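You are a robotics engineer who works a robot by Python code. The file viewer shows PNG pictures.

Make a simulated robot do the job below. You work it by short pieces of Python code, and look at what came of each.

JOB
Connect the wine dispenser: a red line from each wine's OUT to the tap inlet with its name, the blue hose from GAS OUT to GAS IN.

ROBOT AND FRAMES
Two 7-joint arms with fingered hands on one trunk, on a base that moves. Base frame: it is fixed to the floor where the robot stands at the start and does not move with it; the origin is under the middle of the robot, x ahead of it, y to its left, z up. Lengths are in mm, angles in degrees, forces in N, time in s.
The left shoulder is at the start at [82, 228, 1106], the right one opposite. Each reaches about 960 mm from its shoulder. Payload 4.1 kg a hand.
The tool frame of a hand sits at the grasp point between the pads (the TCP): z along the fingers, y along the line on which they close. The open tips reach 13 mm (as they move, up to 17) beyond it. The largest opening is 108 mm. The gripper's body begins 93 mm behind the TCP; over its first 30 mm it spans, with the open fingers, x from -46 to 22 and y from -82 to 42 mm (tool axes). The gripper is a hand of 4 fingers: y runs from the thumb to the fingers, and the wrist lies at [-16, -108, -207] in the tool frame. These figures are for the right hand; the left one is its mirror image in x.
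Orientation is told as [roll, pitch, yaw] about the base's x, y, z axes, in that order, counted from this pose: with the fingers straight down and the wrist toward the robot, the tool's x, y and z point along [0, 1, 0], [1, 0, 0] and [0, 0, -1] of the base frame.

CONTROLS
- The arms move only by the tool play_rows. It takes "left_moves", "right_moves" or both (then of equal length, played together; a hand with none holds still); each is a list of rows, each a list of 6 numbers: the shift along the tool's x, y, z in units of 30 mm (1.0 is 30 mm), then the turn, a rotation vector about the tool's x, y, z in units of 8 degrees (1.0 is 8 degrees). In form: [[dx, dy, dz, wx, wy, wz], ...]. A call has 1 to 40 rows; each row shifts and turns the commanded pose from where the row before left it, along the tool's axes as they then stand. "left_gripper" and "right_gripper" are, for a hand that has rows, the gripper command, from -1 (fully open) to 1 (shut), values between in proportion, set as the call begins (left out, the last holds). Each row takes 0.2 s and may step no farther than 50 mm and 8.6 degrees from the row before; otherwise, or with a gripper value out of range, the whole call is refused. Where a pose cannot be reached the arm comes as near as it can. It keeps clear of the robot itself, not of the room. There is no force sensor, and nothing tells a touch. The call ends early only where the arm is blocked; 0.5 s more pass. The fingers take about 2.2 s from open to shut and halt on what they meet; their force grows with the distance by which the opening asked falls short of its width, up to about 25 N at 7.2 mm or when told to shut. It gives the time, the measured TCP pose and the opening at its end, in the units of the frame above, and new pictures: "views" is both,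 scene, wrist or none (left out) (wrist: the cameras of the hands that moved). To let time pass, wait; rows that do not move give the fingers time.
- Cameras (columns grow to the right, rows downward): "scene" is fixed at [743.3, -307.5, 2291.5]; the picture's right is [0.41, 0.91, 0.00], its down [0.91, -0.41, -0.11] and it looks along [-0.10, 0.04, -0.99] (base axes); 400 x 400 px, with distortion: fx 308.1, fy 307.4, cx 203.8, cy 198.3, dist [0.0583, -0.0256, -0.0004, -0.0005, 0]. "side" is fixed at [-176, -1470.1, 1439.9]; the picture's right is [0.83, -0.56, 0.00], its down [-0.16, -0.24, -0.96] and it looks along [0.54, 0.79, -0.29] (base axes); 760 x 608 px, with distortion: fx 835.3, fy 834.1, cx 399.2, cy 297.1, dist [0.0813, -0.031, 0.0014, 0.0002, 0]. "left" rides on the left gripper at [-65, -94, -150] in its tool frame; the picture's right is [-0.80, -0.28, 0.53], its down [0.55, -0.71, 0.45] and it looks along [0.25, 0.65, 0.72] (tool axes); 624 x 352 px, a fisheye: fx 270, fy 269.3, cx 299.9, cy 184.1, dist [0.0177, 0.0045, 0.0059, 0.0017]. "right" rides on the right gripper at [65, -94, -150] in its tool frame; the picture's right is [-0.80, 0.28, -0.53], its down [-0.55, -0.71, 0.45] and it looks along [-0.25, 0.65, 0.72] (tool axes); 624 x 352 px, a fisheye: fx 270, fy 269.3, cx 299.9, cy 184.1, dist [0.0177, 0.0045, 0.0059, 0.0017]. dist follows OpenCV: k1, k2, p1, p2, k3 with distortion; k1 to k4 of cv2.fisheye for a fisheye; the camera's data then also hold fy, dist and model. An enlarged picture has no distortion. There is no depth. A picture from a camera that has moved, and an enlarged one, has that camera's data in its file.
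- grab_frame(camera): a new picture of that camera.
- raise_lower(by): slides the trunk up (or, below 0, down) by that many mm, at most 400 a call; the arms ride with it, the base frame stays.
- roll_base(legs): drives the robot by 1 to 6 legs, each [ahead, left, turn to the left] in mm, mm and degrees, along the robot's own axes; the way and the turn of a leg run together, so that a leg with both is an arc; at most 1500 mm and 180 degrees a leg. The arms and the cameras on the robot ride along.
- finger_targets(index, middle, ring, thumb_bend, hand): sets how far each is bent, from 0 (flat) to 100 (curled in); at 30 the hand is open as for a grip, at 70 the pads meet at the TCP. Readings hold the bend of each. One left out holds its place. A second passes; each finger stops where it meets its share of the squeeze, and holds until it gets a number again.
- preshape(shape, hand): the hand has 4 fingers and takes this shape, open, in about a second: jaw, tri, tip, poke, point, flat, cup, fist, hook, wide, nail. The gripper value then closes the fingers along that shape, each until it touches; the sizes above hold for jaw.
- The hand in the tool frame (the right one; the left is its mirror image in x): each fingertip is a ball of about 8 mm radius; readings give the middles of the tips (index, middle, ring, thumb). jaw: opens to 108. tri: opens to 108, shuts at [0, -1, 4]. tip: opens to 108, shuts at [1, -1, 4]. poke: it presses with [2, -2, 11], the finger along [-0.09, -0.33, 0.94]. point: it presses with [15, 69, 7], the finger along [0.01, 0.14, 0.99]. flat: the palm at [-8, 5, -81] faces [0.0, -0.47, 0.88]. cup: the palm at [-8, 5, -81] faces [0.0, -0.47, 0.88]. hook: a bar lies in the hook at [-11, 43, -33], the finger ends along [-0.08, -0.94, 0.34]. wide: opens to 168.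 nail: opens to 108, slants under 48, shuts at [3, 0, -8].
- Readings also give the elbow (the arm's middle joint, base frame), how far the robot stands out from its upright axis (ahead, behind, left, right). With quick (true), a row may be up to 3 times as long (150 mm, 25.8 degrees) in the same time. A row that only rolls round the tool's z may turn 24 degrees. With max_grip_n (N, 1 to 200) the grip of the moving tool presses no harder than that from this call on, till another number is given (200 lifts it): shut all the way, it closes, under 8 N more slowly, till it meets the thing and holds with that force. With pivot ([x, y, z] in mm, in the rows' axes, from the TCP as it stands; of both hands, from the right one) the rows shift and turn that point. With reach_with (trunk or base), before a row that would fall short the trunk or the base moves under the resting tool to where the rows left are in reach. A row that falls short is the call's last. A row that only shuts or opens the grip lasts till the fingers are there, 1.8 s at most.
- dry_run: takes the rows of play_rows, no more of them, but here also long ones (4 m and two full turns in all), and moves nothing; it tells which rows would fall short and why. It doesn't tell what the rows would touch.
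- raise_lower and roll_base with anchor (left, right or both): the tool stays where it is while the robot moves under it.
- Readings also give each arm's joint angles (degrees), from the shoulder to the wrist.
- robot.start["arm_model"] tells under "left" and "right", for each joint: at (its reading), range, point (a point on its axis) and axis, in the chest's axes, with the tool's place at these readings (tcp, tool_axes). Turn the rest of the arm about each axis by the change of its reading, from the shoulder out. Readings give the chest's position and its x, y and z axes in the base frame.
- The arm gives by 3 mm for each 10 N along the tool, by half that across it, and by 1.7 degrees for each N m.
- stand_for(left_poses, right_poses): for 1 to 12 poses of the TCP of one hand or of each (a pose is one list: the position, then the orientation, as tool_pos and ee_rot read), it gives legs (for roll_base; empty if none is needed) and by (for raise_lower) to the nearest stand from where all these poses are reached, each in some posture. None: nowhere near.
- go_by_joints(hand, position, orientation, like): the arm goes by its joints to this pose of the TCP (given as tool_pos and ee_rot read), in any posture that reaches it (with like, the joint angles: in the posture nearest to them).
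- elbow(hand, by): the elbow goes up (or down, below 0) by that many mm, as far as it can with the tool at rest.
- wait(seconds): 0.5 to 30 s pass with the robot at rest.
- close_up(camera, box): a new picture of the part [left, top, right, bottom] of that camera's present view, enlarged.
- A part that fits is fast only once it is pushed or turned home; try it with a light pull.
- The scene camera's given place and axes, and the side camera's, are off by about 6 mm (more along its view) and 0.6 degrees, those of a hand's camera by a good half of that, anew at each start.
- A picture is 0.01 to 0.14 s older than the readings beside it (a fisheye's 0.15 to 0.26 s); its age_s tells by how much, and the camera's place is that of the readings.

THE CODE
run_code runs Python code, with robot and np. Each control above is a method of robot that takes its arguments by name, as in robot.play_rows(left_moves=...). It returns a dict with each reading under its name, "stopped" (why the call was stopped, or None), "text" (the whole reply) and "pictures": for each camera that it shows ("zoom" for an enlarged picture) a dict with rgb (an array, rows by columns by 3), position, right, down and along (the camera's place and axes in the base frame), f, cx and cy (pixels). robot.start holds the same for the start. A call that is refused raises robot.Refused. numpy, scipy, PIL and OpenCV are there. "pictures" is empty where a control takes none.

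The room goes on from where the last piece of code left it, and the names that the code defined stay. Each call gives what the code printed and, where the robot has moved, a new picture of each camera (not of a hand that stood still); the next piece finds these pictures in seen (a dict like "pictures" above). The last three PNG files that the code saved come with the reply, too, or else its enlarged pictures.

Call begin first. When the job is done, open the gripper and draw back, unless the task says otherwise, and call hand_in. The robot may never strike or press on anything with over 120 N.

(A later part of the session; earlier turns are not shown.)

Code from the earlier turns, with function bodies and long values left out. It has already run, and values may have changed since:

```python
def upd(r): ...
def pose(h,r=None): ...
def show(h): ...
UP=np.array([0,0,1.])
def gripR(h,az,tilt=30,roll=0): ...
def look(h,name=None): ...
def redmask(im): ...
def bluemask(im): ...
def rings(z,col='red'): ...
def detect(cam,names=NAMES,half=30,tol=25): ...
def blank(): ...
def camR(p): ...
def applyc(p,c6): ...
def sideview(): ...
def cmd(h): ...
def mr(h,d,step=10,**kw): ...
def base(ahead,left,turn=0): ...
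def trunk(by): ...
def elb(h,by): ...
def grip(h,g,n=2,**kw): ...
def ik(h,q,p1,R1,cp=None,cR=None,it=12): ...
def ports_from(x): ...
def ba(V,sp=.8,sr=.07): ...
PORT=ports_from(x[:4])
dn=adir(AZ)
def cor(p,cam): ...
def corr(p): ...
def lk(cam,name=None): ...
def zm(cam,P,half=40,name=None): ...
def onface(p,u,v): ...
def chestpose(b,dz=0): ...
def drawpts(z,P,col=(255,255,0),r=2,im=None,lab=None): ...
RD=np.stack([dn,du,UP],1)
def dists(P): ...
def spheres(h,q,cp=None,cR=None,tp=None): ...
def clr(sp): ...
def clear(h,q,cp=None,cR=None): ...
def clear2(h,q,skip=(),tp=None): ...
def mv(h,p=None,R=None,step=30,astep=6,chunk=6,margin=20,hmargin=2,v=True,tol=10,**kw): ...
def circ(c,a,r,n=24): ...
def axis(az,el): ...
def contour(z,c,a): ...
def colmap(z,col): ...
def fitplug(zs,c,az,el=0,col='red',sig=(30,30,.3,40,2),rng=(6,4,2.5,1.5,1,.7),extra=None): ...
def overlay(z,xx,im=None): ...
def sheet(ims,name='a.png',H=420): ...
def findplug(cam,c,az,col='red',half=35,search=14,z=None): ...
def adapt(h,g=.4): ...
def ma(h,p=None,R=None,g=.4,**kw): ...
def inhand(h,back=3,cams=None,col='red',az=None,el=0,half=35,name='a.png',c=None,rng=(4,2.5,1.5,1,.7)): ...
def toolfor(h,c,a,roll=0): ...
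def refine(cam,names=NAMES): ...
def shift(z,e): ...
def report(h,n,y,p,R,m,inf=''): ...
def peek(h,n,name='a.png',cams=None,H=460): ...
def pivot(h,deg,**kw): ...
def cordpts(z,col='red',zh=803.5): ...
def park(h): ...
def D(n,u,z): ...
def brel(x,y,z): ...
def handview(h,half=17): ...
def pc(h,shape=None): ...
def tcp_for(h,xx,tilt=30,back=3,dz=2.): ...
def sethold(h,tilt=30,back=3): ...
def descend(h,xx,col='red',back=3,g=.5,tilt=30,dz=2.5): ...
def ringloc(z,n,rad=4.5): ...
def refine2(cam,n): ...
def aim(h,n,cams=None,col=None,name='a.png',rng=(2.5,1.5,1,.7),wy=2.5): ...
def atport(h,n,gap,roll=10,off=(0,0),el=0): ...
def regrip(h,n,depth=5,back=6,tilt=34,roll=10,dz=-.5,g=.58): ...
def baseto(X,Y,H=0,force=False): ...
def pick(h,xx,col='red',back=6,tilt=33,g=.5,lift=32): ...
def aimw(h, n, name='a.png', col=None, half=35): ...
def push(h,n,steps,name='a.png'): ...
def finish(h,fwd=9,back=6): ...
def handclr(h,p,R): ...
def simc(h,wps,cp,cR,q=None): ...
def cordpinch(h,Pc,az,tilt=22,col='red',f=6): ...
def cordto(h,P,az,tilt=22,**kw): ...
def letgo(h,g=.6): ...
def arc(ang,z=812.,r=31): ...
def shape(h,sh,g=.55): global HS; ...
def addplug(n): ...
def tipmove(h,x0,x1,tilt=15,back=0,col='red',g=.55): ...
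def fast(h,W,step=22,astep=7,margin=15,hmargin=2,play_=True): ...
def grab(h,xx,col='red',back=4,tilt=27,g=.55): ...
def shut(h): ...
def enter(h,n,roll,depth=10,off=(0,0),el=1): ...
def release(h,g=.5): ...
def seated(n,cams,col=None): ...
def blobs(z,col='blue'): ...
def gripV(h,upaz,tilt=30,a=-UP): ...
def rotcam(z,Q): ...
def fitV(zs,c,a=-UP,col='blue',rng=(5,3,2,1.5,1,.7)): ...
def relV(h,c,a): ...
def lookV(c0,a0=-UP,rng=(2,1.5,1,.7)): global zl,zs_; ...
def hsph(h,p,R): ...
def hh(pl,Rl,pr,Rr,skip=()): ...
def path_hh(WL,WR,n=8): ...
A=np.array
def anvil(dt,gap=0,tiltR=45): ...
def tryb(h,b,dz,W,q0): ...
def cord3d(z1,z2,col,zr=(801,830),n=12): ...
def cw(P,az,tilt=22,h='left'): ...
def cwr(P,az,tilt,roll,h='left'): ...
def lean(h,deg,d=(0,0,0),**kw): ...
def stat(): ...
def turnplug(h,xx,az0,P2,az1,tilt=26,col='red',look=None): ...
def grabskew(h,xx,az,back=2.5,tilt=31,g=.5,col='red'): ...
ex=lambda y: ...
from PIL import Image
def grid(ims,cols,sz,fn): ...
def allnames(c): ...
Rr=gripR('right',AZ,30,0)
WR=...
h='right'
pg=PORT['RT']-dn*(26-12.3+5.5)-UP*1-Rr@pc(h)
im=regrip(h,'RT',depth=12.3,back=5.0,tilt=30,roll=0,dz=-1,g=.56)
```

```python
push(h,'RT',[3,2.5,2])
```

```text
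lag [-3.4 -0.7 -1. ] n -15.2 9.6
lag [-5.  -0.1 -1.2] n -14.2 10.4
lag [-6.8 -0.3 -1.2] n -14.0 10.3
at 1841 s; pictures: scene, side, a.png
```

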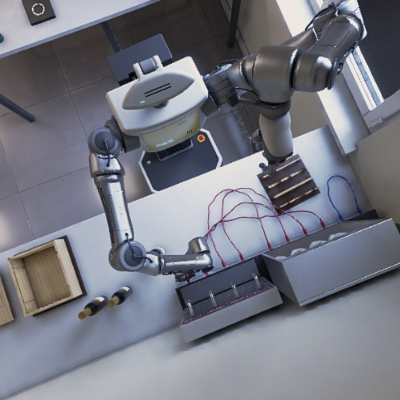

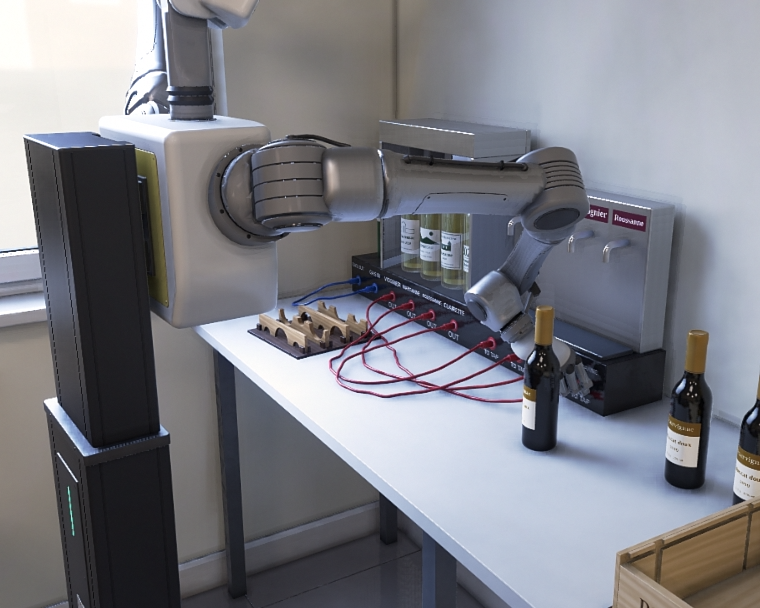

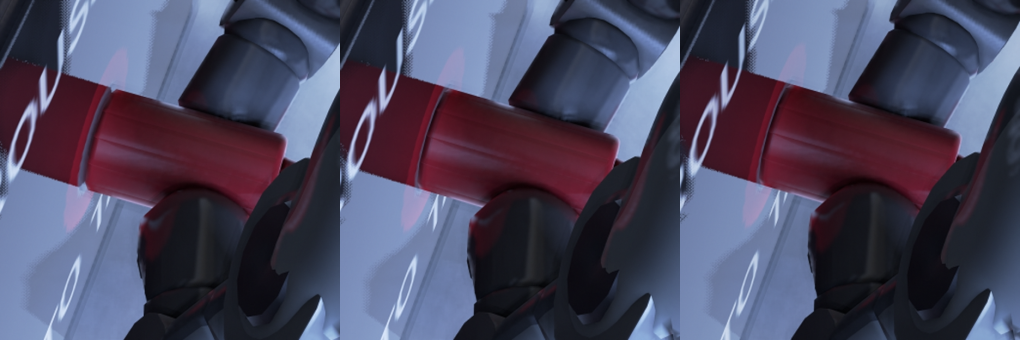

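```python
push(h,'RT',[1.5,-5,-5.5])
```

```text
lag [-8.  -0.1 -1.2] n -13.7 10.3
lag [-3.5 -0.2 -1.2] n -14.2 10.4
lag [ 0.5  0.9 -1.7] n -15.8 9.0
at 1844 s; pictures: scene, side, a.png
```

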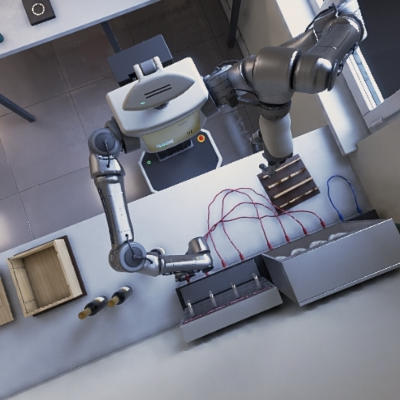

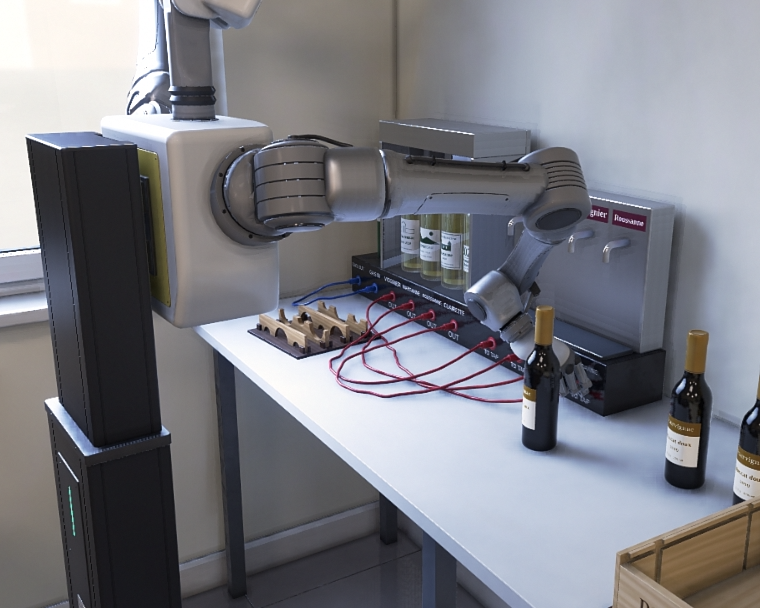

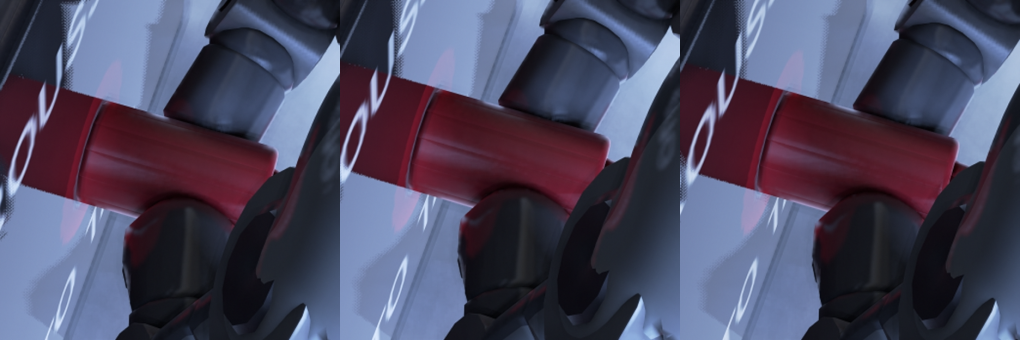

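```python
finish(h,9,5.5)
ma(h,PORT['RT']-dn*36+UP*100+A([0,30,0]),Rr)
ov,raw=seated('RT',['right','side']); ov2,raw2=seated('VT',['right'])
sheet(raw+raw2)
```

```text
right w 28.3 [1.6, 20.6, -8.3] [0.2, -22.0, -9.1]
right [875.0, -438.3, 938.5] [29.9, 0.1, -93.3] w 28.3 q [93.9, 36.8, -107.2, 93.6, -114.5, 91.5, 4.2] elb [698.3, -582.0, 1317.4]
   err [-0.4  0.4 -0.2] [(62, 'taps', 'cam'), (66, 'bottle', 'fing'), (81, 'plinth', 'ring')]
RT front [-1.2 -1.5  0.5] daz -0.2 el -0.2 [(31, 58, 0.06), (44, 58, 0.17)]
VT front [ 0.1 -1.8  0.7] daz -1.0 el 0.8 [(25, 58, 0.11)]
at 1851 s; pictures: scene, right, side, a.png
```

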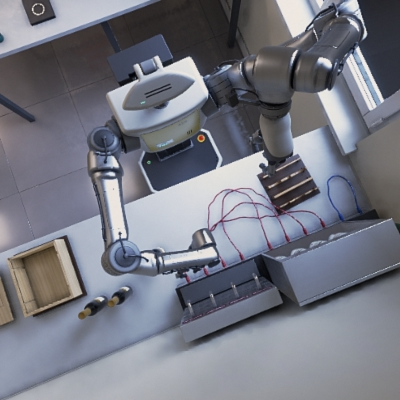

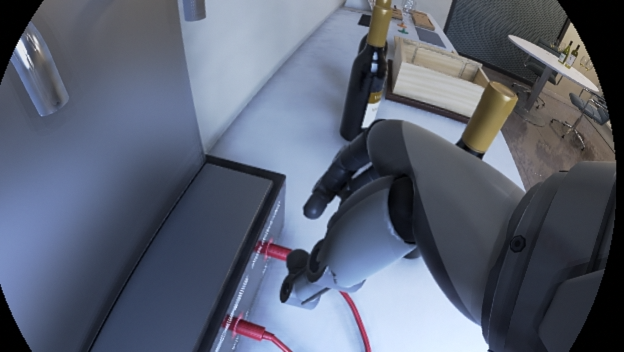

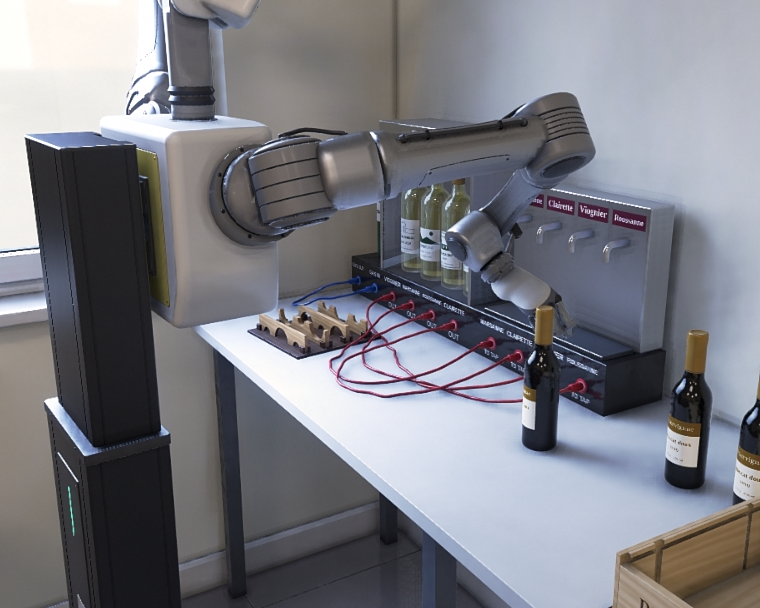

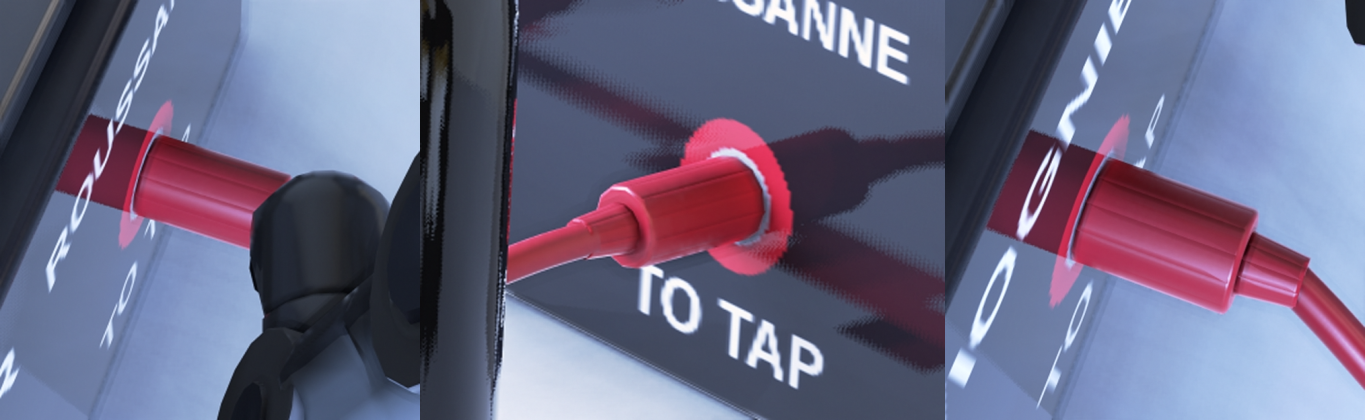

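```python
_v=[]
for k in ('RT','VT','CT','MT'):
    ma(h,PORT[k]-dn*36+UP*100+A([0,30,0]),Rr,v=False)
    _v.append(zm(h,PORT[k]-dn*3,14)['rgb'])
show(h)
grid(_v,4,450,'gap.png')
```

```text
right [889.3, -169.6, 940.0] [30.3, 0.1, -93.2] w 28.3 q [95.7, 0.0, -99.0, 52.3, -108.5, 99.0, -4.9] elb [681.3, -344.0, 1259.1]
at 1856 s; pictures: scene, right, side, gap.png
```

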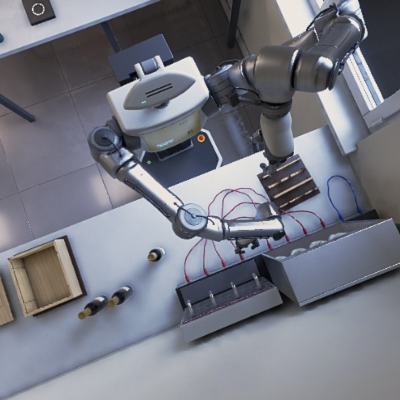

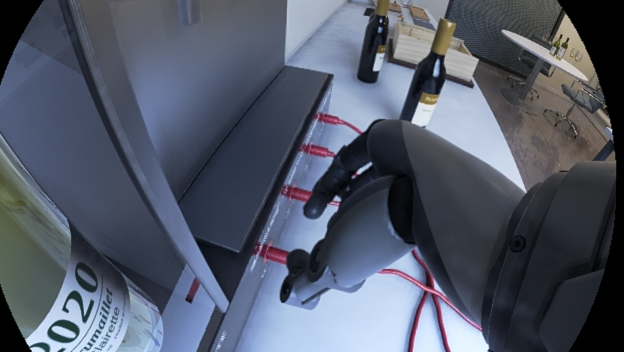

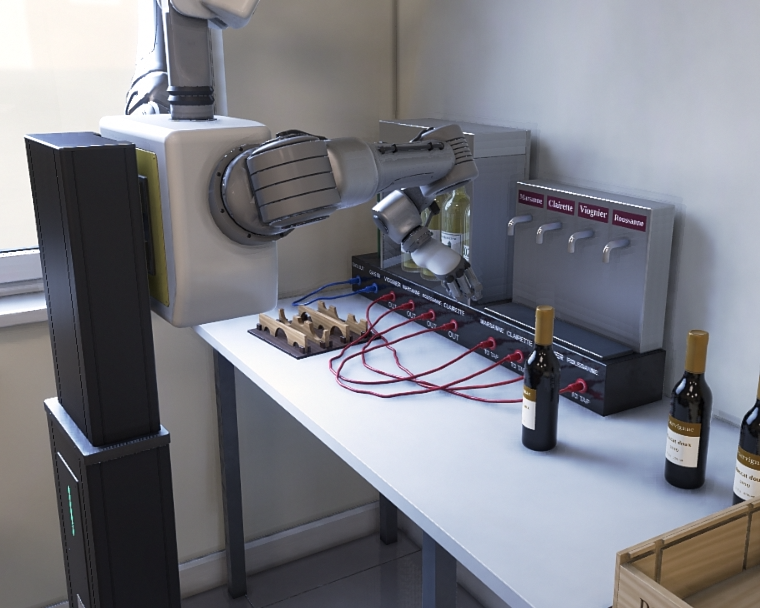

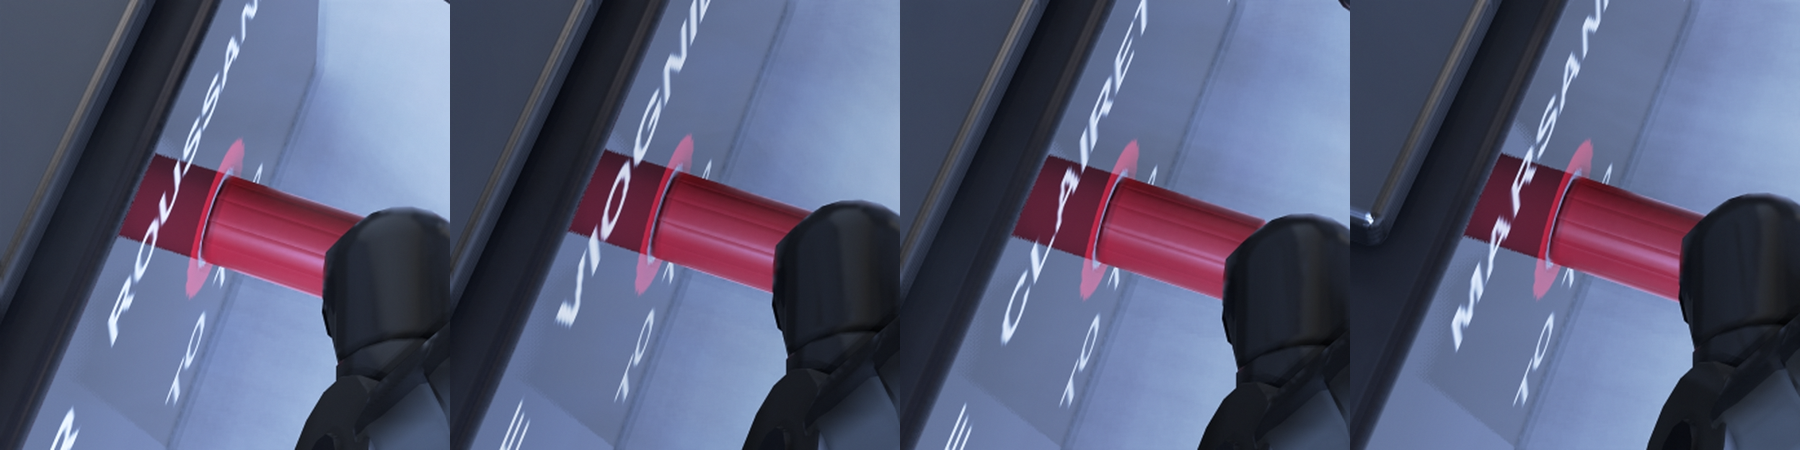

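```python
ma(h,PORT['VT']-dn*36+UP*100+A([0,30,0]),Rr,v=False)
pg=PORT['VT']-dn*(26-12.7+4.5)+UP*1-Rr@pc(h)
ma(h,pg+UP*45-dn*8,Rr,step=20,v=False)
ma(h,pg+UP*20-dn*2,Rr,step=8)
im=regrip(h,'VT',depth=12.7,back=4.5,tilt=30,roll=0,dz=1.2,g=.56)
show(h);print((pose(h)[0]-PORT['VT'])@RD,(pose(h)[0]-cmd(h)[0])@RD)
sheet([im,zm(h,PORT['VT']-dn*12,32)['rgb']])
```

```text
right [899.3, -380.2, 853.2] [29.8, 0.0, -93.3] w 28.3 q [86.9, 23.2, -108.1, 75.9, -116.7, 88.0, 2.8] elb [705.9, -507.2, 1241.7]
   err [ 0.3 -0.   1.7] [(21, 'plinth', 'fing'), (25, 'pVT', 'ring'), (45, 'pRT', 'fing')]
right w 23.2 [1.3, 20.6, -6.9] [-0.1, -19.7, -8.9]
ring right score 0.016 [ 3.5  4.6 -2.5]; corr [-1.1  1.  -1.5]
right w 10.2 [2.7, 11.6, -8.2] [0.9, -12.2, -9.8]
right [900.9, -380.1, 830.2] [30.1, -0.3, -93.4] w 10.2 q [84.9, 21.6, -108.8, 73.3, -118.1, 87.0, 3.2] elb [706.6, -504.8, 1225.2]
[-15.4  -0.1  -8.5] [-0.1  0.2 -1.5]
at 1866 s; pictures: scene, right, side, a.png
```

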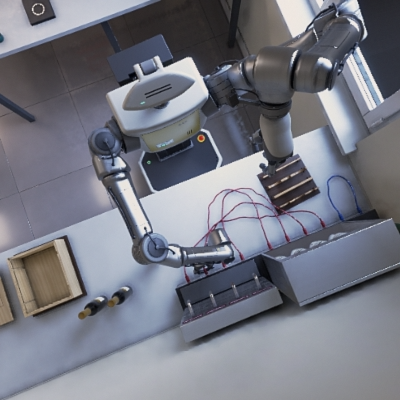

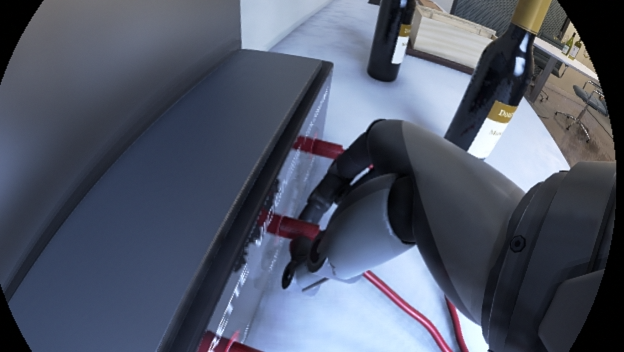

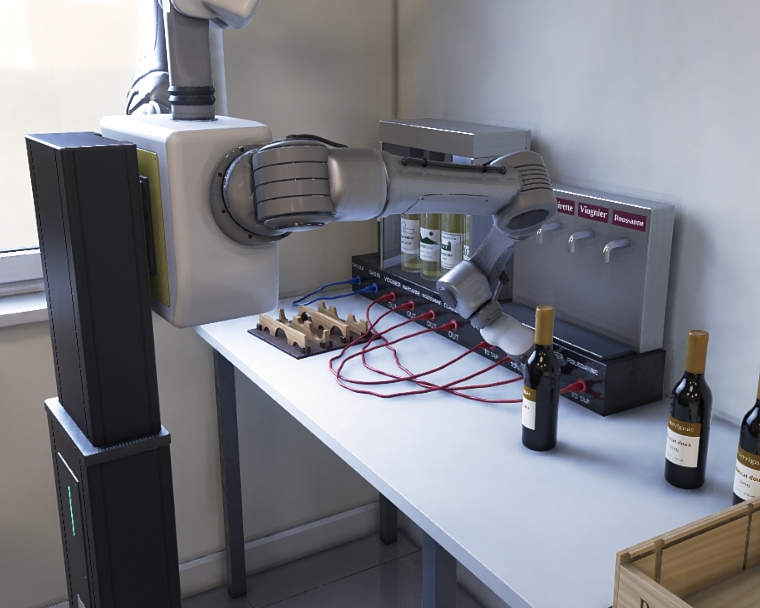

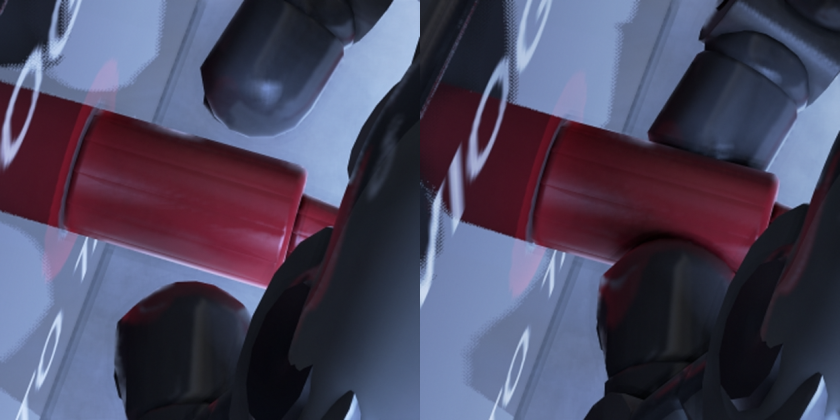

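```python
push(h,'VT',[3.5,3,2])
```

```text
lag [-2.9 -0.2 -0.4] n -14.8 10.3
lag [-6.6  0.5 -1.2] n -15.5 10.3
lag [-8.1  0.5 -1.3] n -15.0 10.7
at 1869 s; pictures: scene, side, a.png
```

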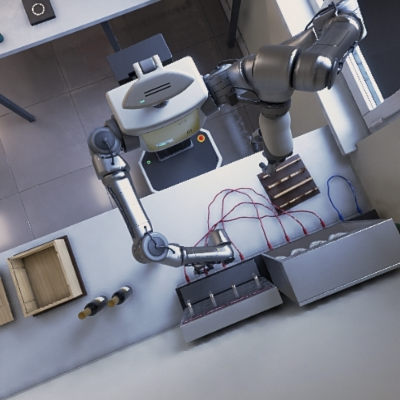

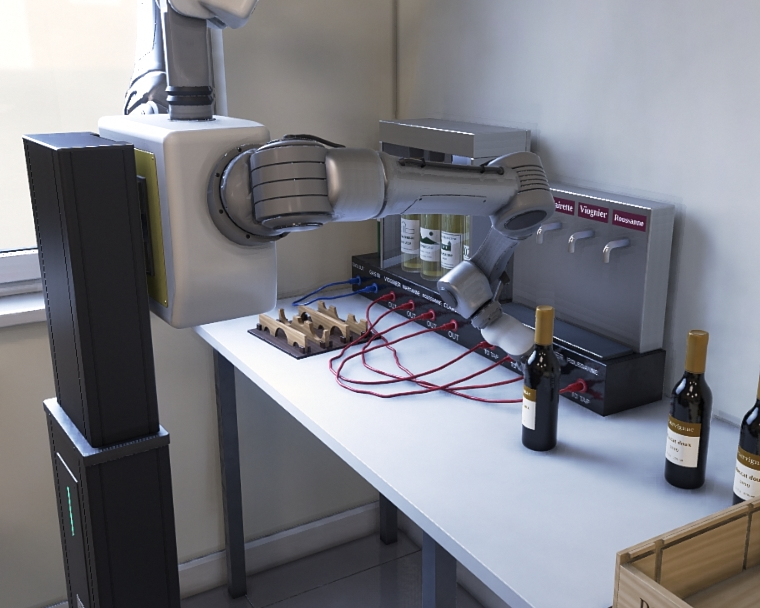

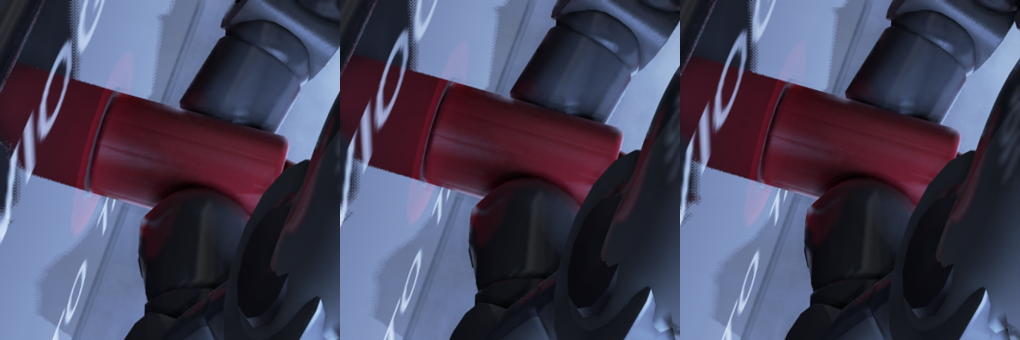

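```python
mr(h,-dn*5.5,step=3,v=False);release(h)
ma(h,PORT['VT']-dn*36+UP*100+A([0,30,0]),Rr,v=False)
_v=[zm(h,PORT['VT']-dn*3,14)['rgb']]
ma(h,*WR[1])
_s=[zm('side',PORT[k]-dn*4,5)['rgb'] for k in ('GO','GI','VO','MO','RO','CO','MT','CT','RT')]
grid(_s+_v,5,360,'gap.png')
```

```text
right w 27.5 [1.7, 21.2, -7.7] [0.7, -22.6, -8.7]
right [779.5, -379.7, 1130.6] [25.2, 0.2, -69.7] w 27.3 q [113.5, 49.2, -96.4, 118.7, -102.7, 96.3, -11.9] elb [640.3, -617.3, 1457.5]
   err [-0.5  0.3  0.6] [(145, 'bottle', 'ring'), (156, 'taps', 'fing'), (205, 'tower', 'fing')]
at 1878 s; pictures: scene, right, side, gap.png
```

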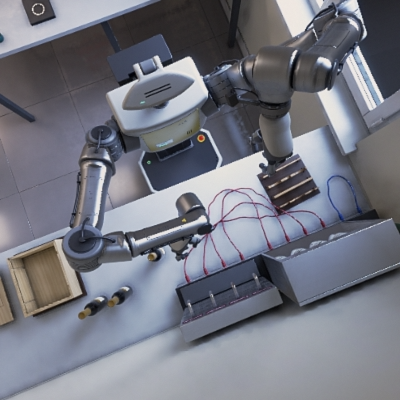

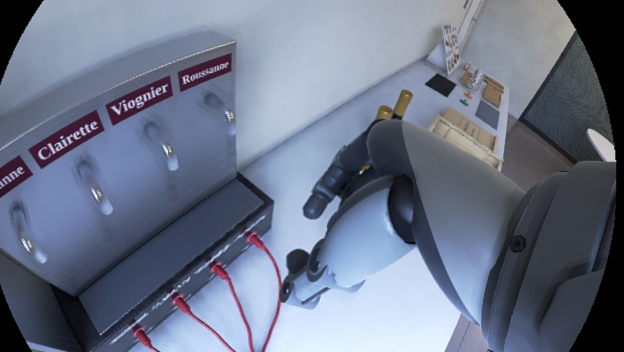

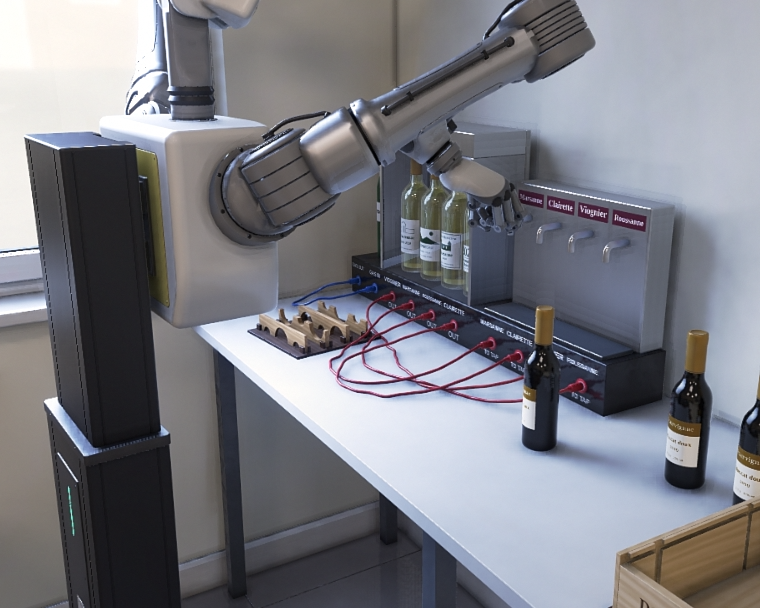

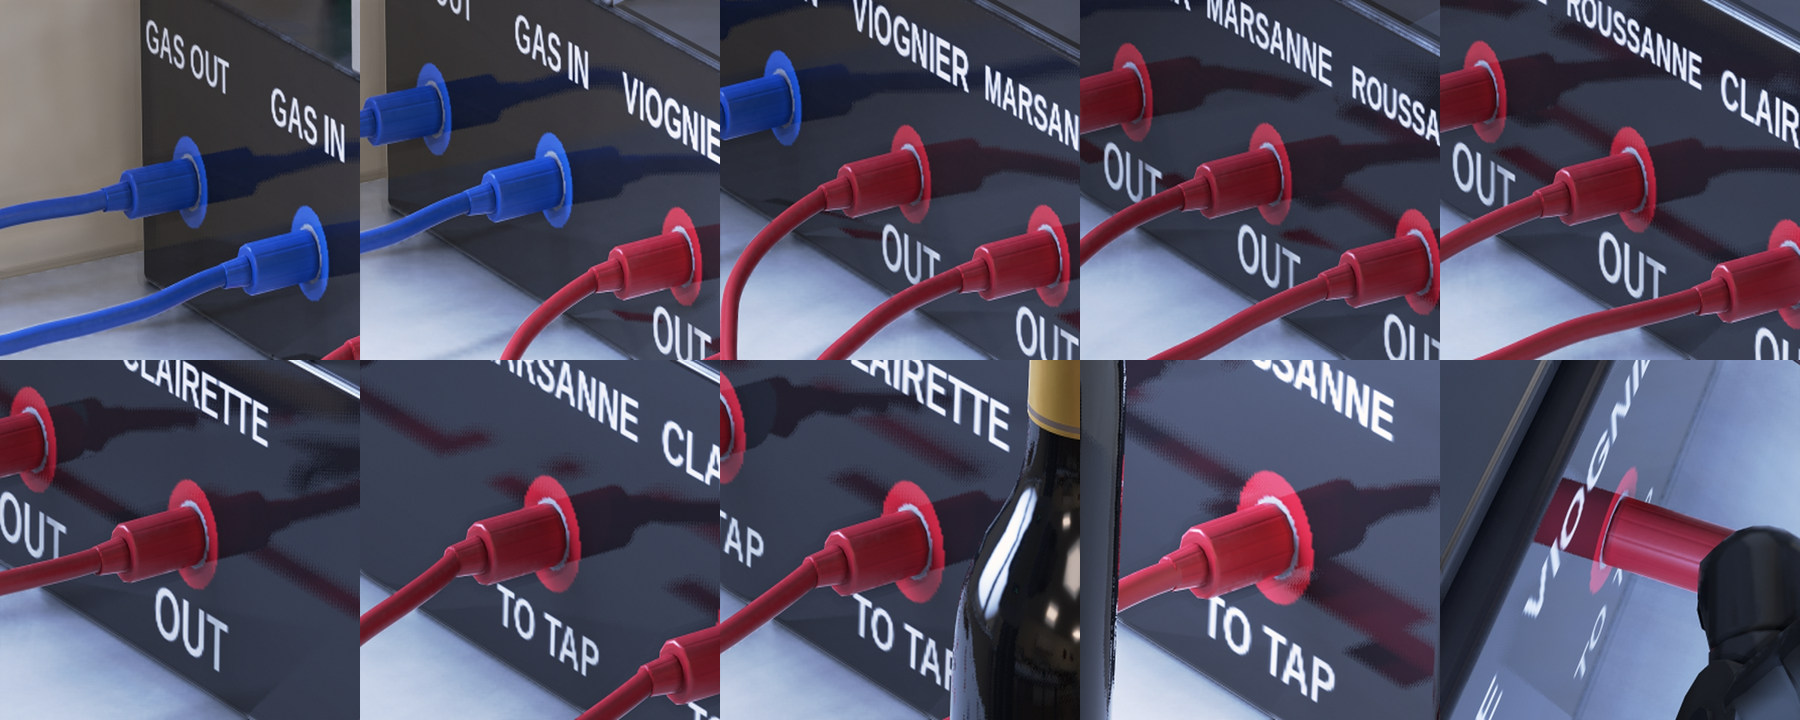

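```python
def cc(i,f=.16):
    H_,W_=i.shape[:2];a=int(H_*f);return i[H_//2-a:H_//2+a,W_//2-a:W_//2+a]
grid([cc(i) for i in _s]+[cc(_v[0],.25)],5,360,'gap.png')
ma(h,*WR[0])
_t=zm('scene',A([770,-60,805.]),85)['rgb']
Image.fromarray(_t).save('top.png')
_t=robot.close_up(camera='side',box=[280,230,620,440])['pictures']['zoom']['rgb']
Image.fromarray(_t).save('sidez.png')
```

```text
right [659.3, -482.2, 1295.6] [17.7, 0.0, -40.2] w 27.3 q [129.8, 88.4, -85.2, 131.6, -84.5, 93.0, -66.4] elb [438.7, -791.9, 1482.2]
   err [-0.7 -2.2 -4.4] [(276, 'bottle', 'ring'), (325, 'taps', 'fing'), (335, 'tower', 'fing')]
at 1882 s; pictures: scene, right, side, gap.png, top.png, sidez.png
```

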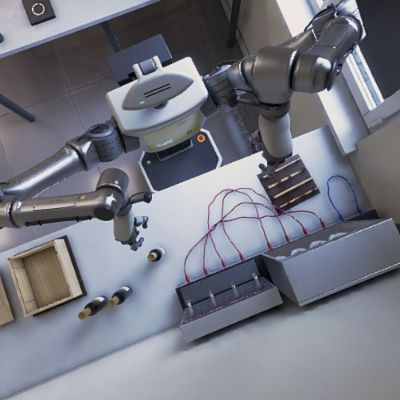

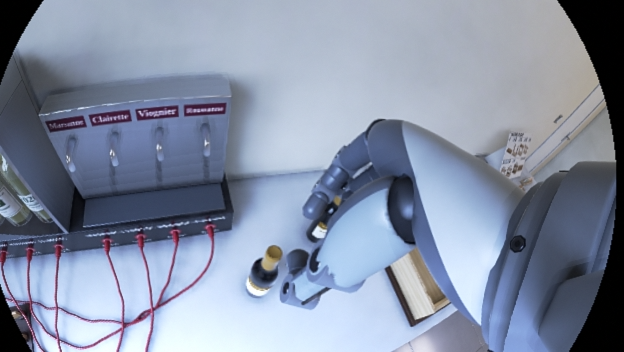

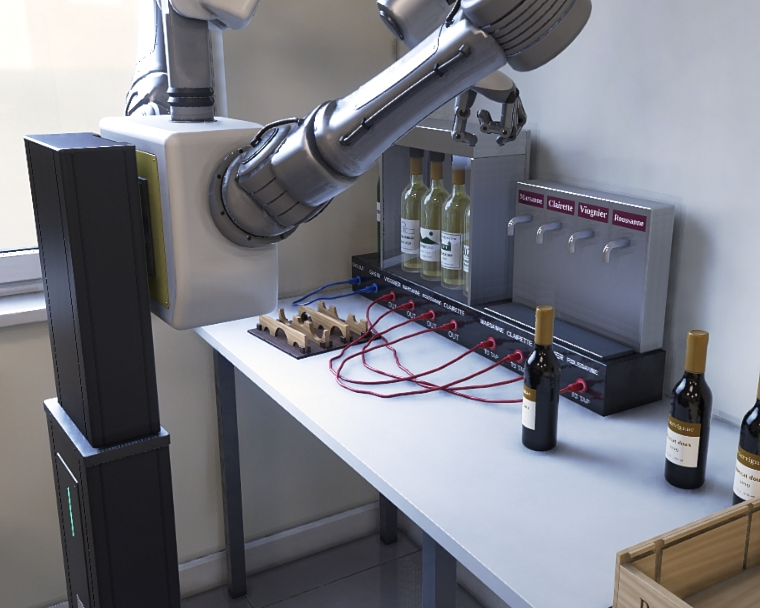

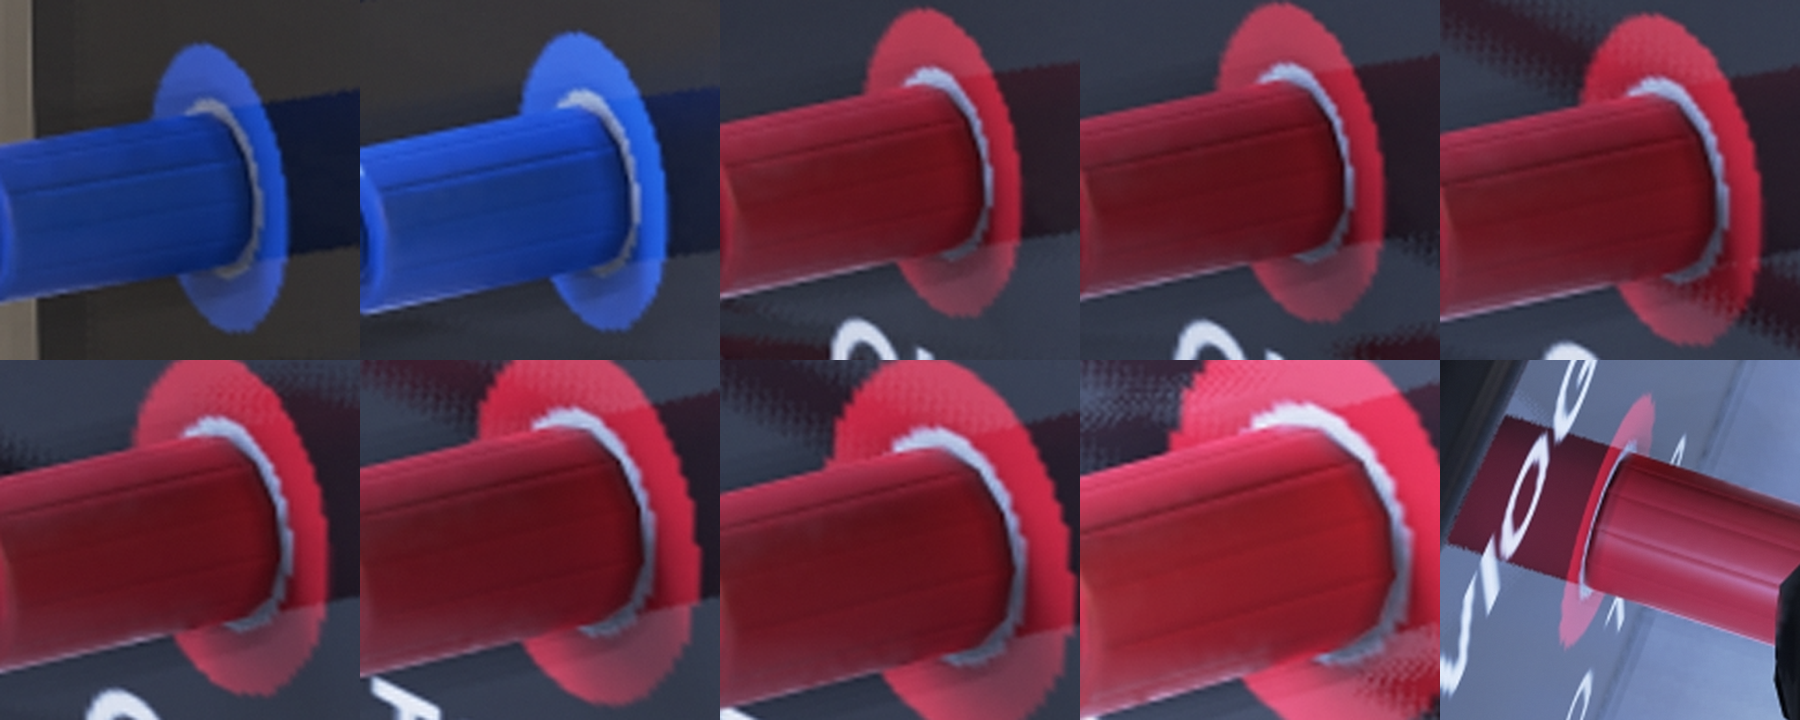

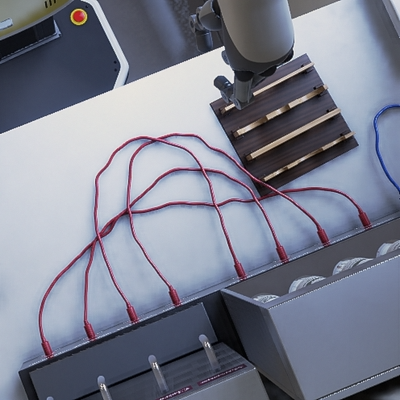

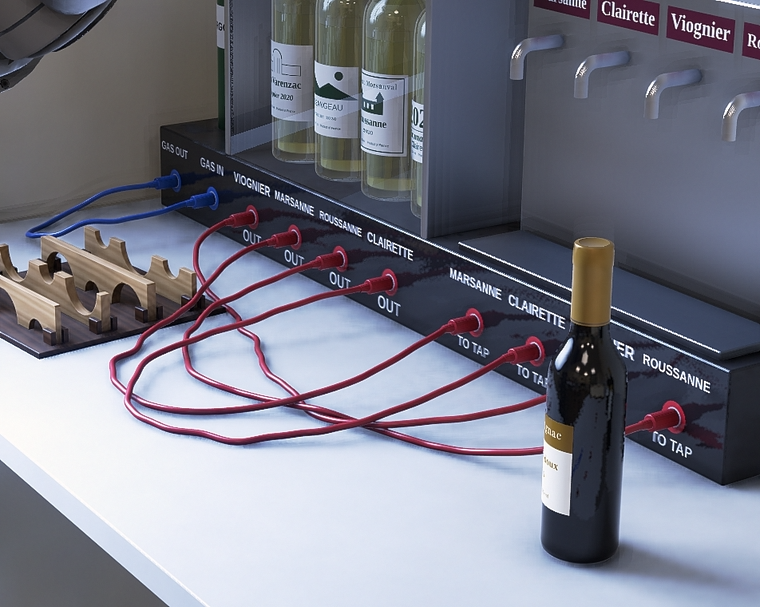

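```python
_x=zm('right',A([720,-280,805.]),45)['rgb'];Image.fromarray(_x).save('cross.png')
ma(h,brel(400,-330,1480),gripR('right',55,18))
baseto(40,-260,0)
grip('right',-1,n=10,max_grip_n=200); grip('left',-1,n=10,max_grip_n=200)
upd(robot.wait(seconds=5))
_t=zm('scene',A([790,-40,805.]),105)['rgb'];Image.fromarray(_t).resize((800,800),Image.LANCZOS).save('top.png')
_t=robot.close_up(camera='side',box=[280,230,620,440])['pictures']['zoom']['rgb'];Image.fromarray(_t).save('sidez.png')
show('left');show('right')
```

```text
right [633.2, -586.8, 1476.4] [18.2, -0.1, -34.8] w 27.3 q [138.5, 98.0, -76.8, 104.3, -78.3, 108.6, -104.2] elb [373.9, -820.4, 1465.9]
   err [-1.5 -0.2 -3.6] [(402, 'bottle', 'upper'), (433, 'table', 'upper'), (470, 'crate', 'upper')]
way (195, 'wall', 'elbow', 'left')
base [37.0, -258.7, -0.3]
right w 108.0 [0.5, 62.4, 3.1] [-7.0, -61.0, 2.4]
left w 101.3 [-0.2, 61.0, 3.4] [6.2, -60.4, 1.9]
left [437.6, -113.1, 1542.8] [-10.2, 0.1, -0.3] w 101.3 q [151.2, 75.8, -89.7, 91.5, -60.6, 94.6, -124.6] elb [227.2, 204.7, 1567.5]
right [440.2, -588.1, 1477.5] [18.1, 0.0, -35.3] w 108.0 q [138.4, 97.7, -76.8, 104.0, -78.2, 108.8, -104.2] elb [179.7, -823.0, 1465.3]
at 1904 s; pictures: scene, right, left, side, cross.png, top.png, sidez.png
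```

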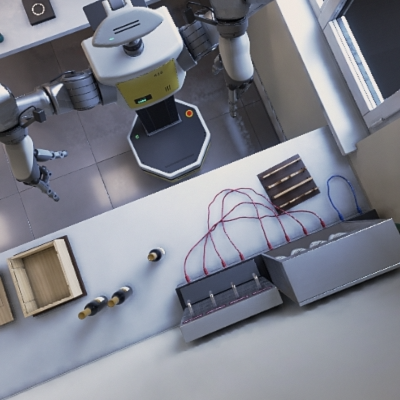

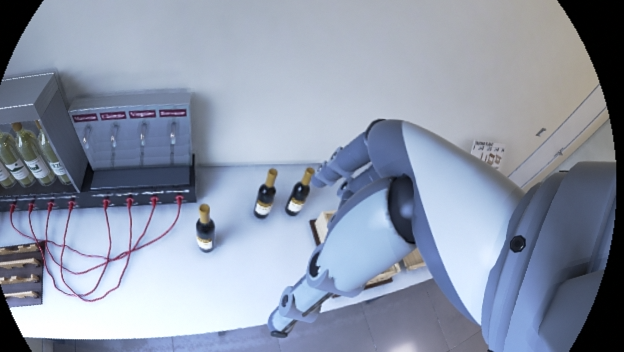

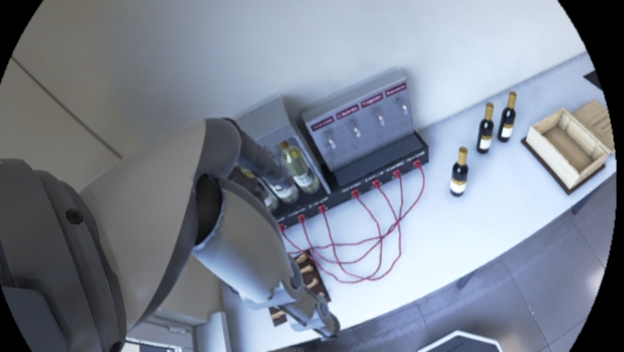

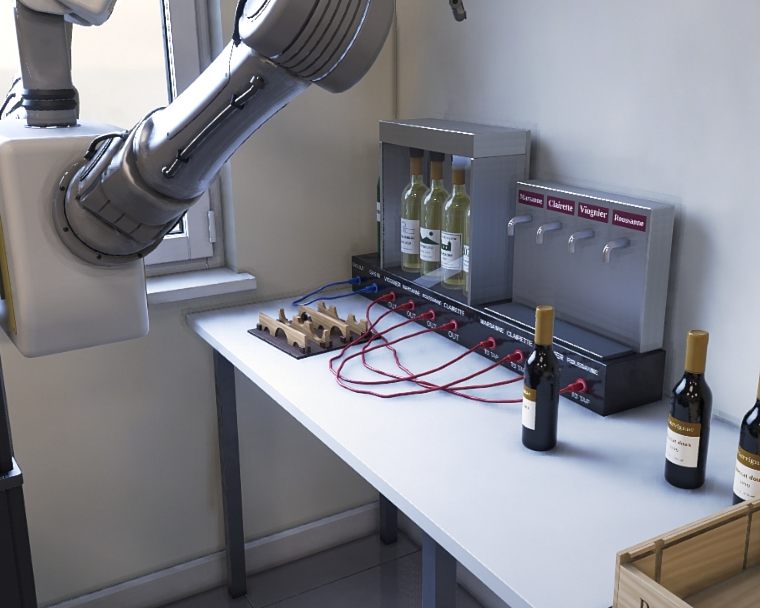

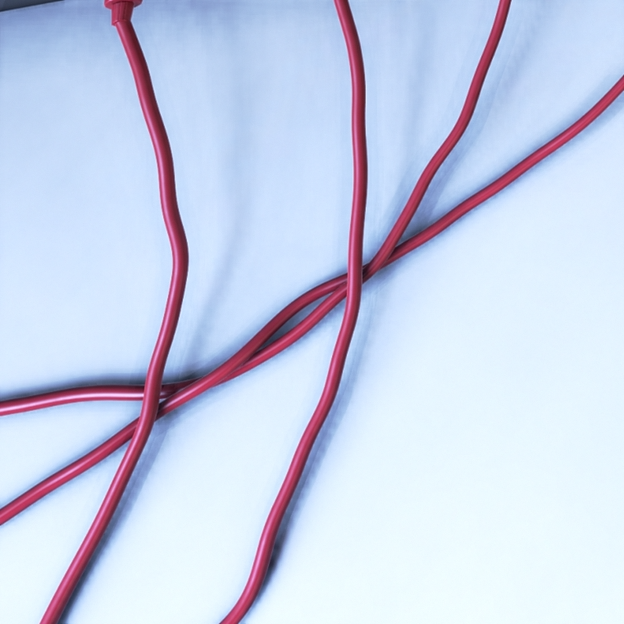

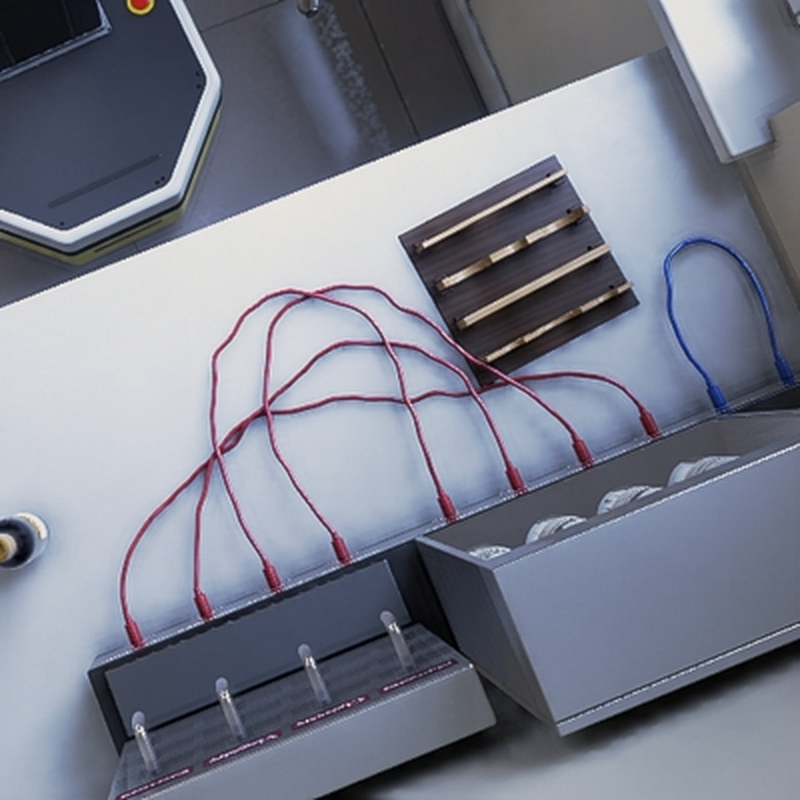

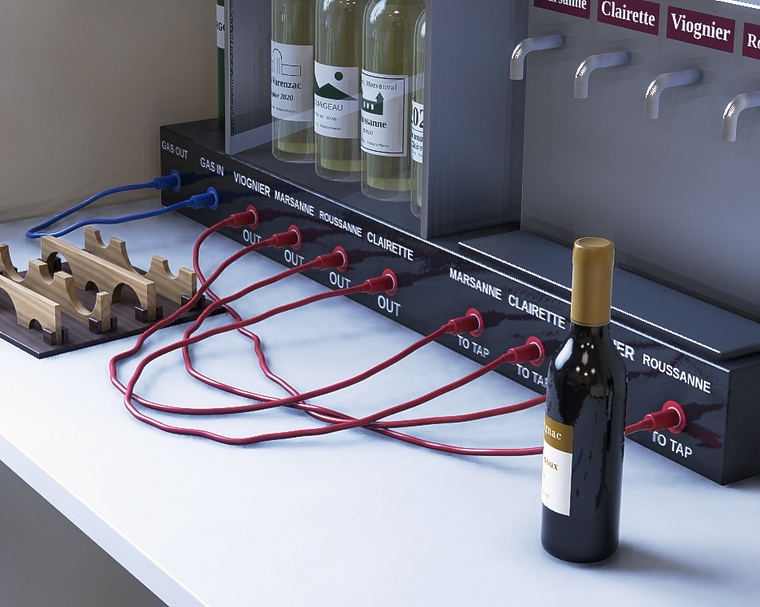

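Request:
hand_in()

```text
Handed in.
```

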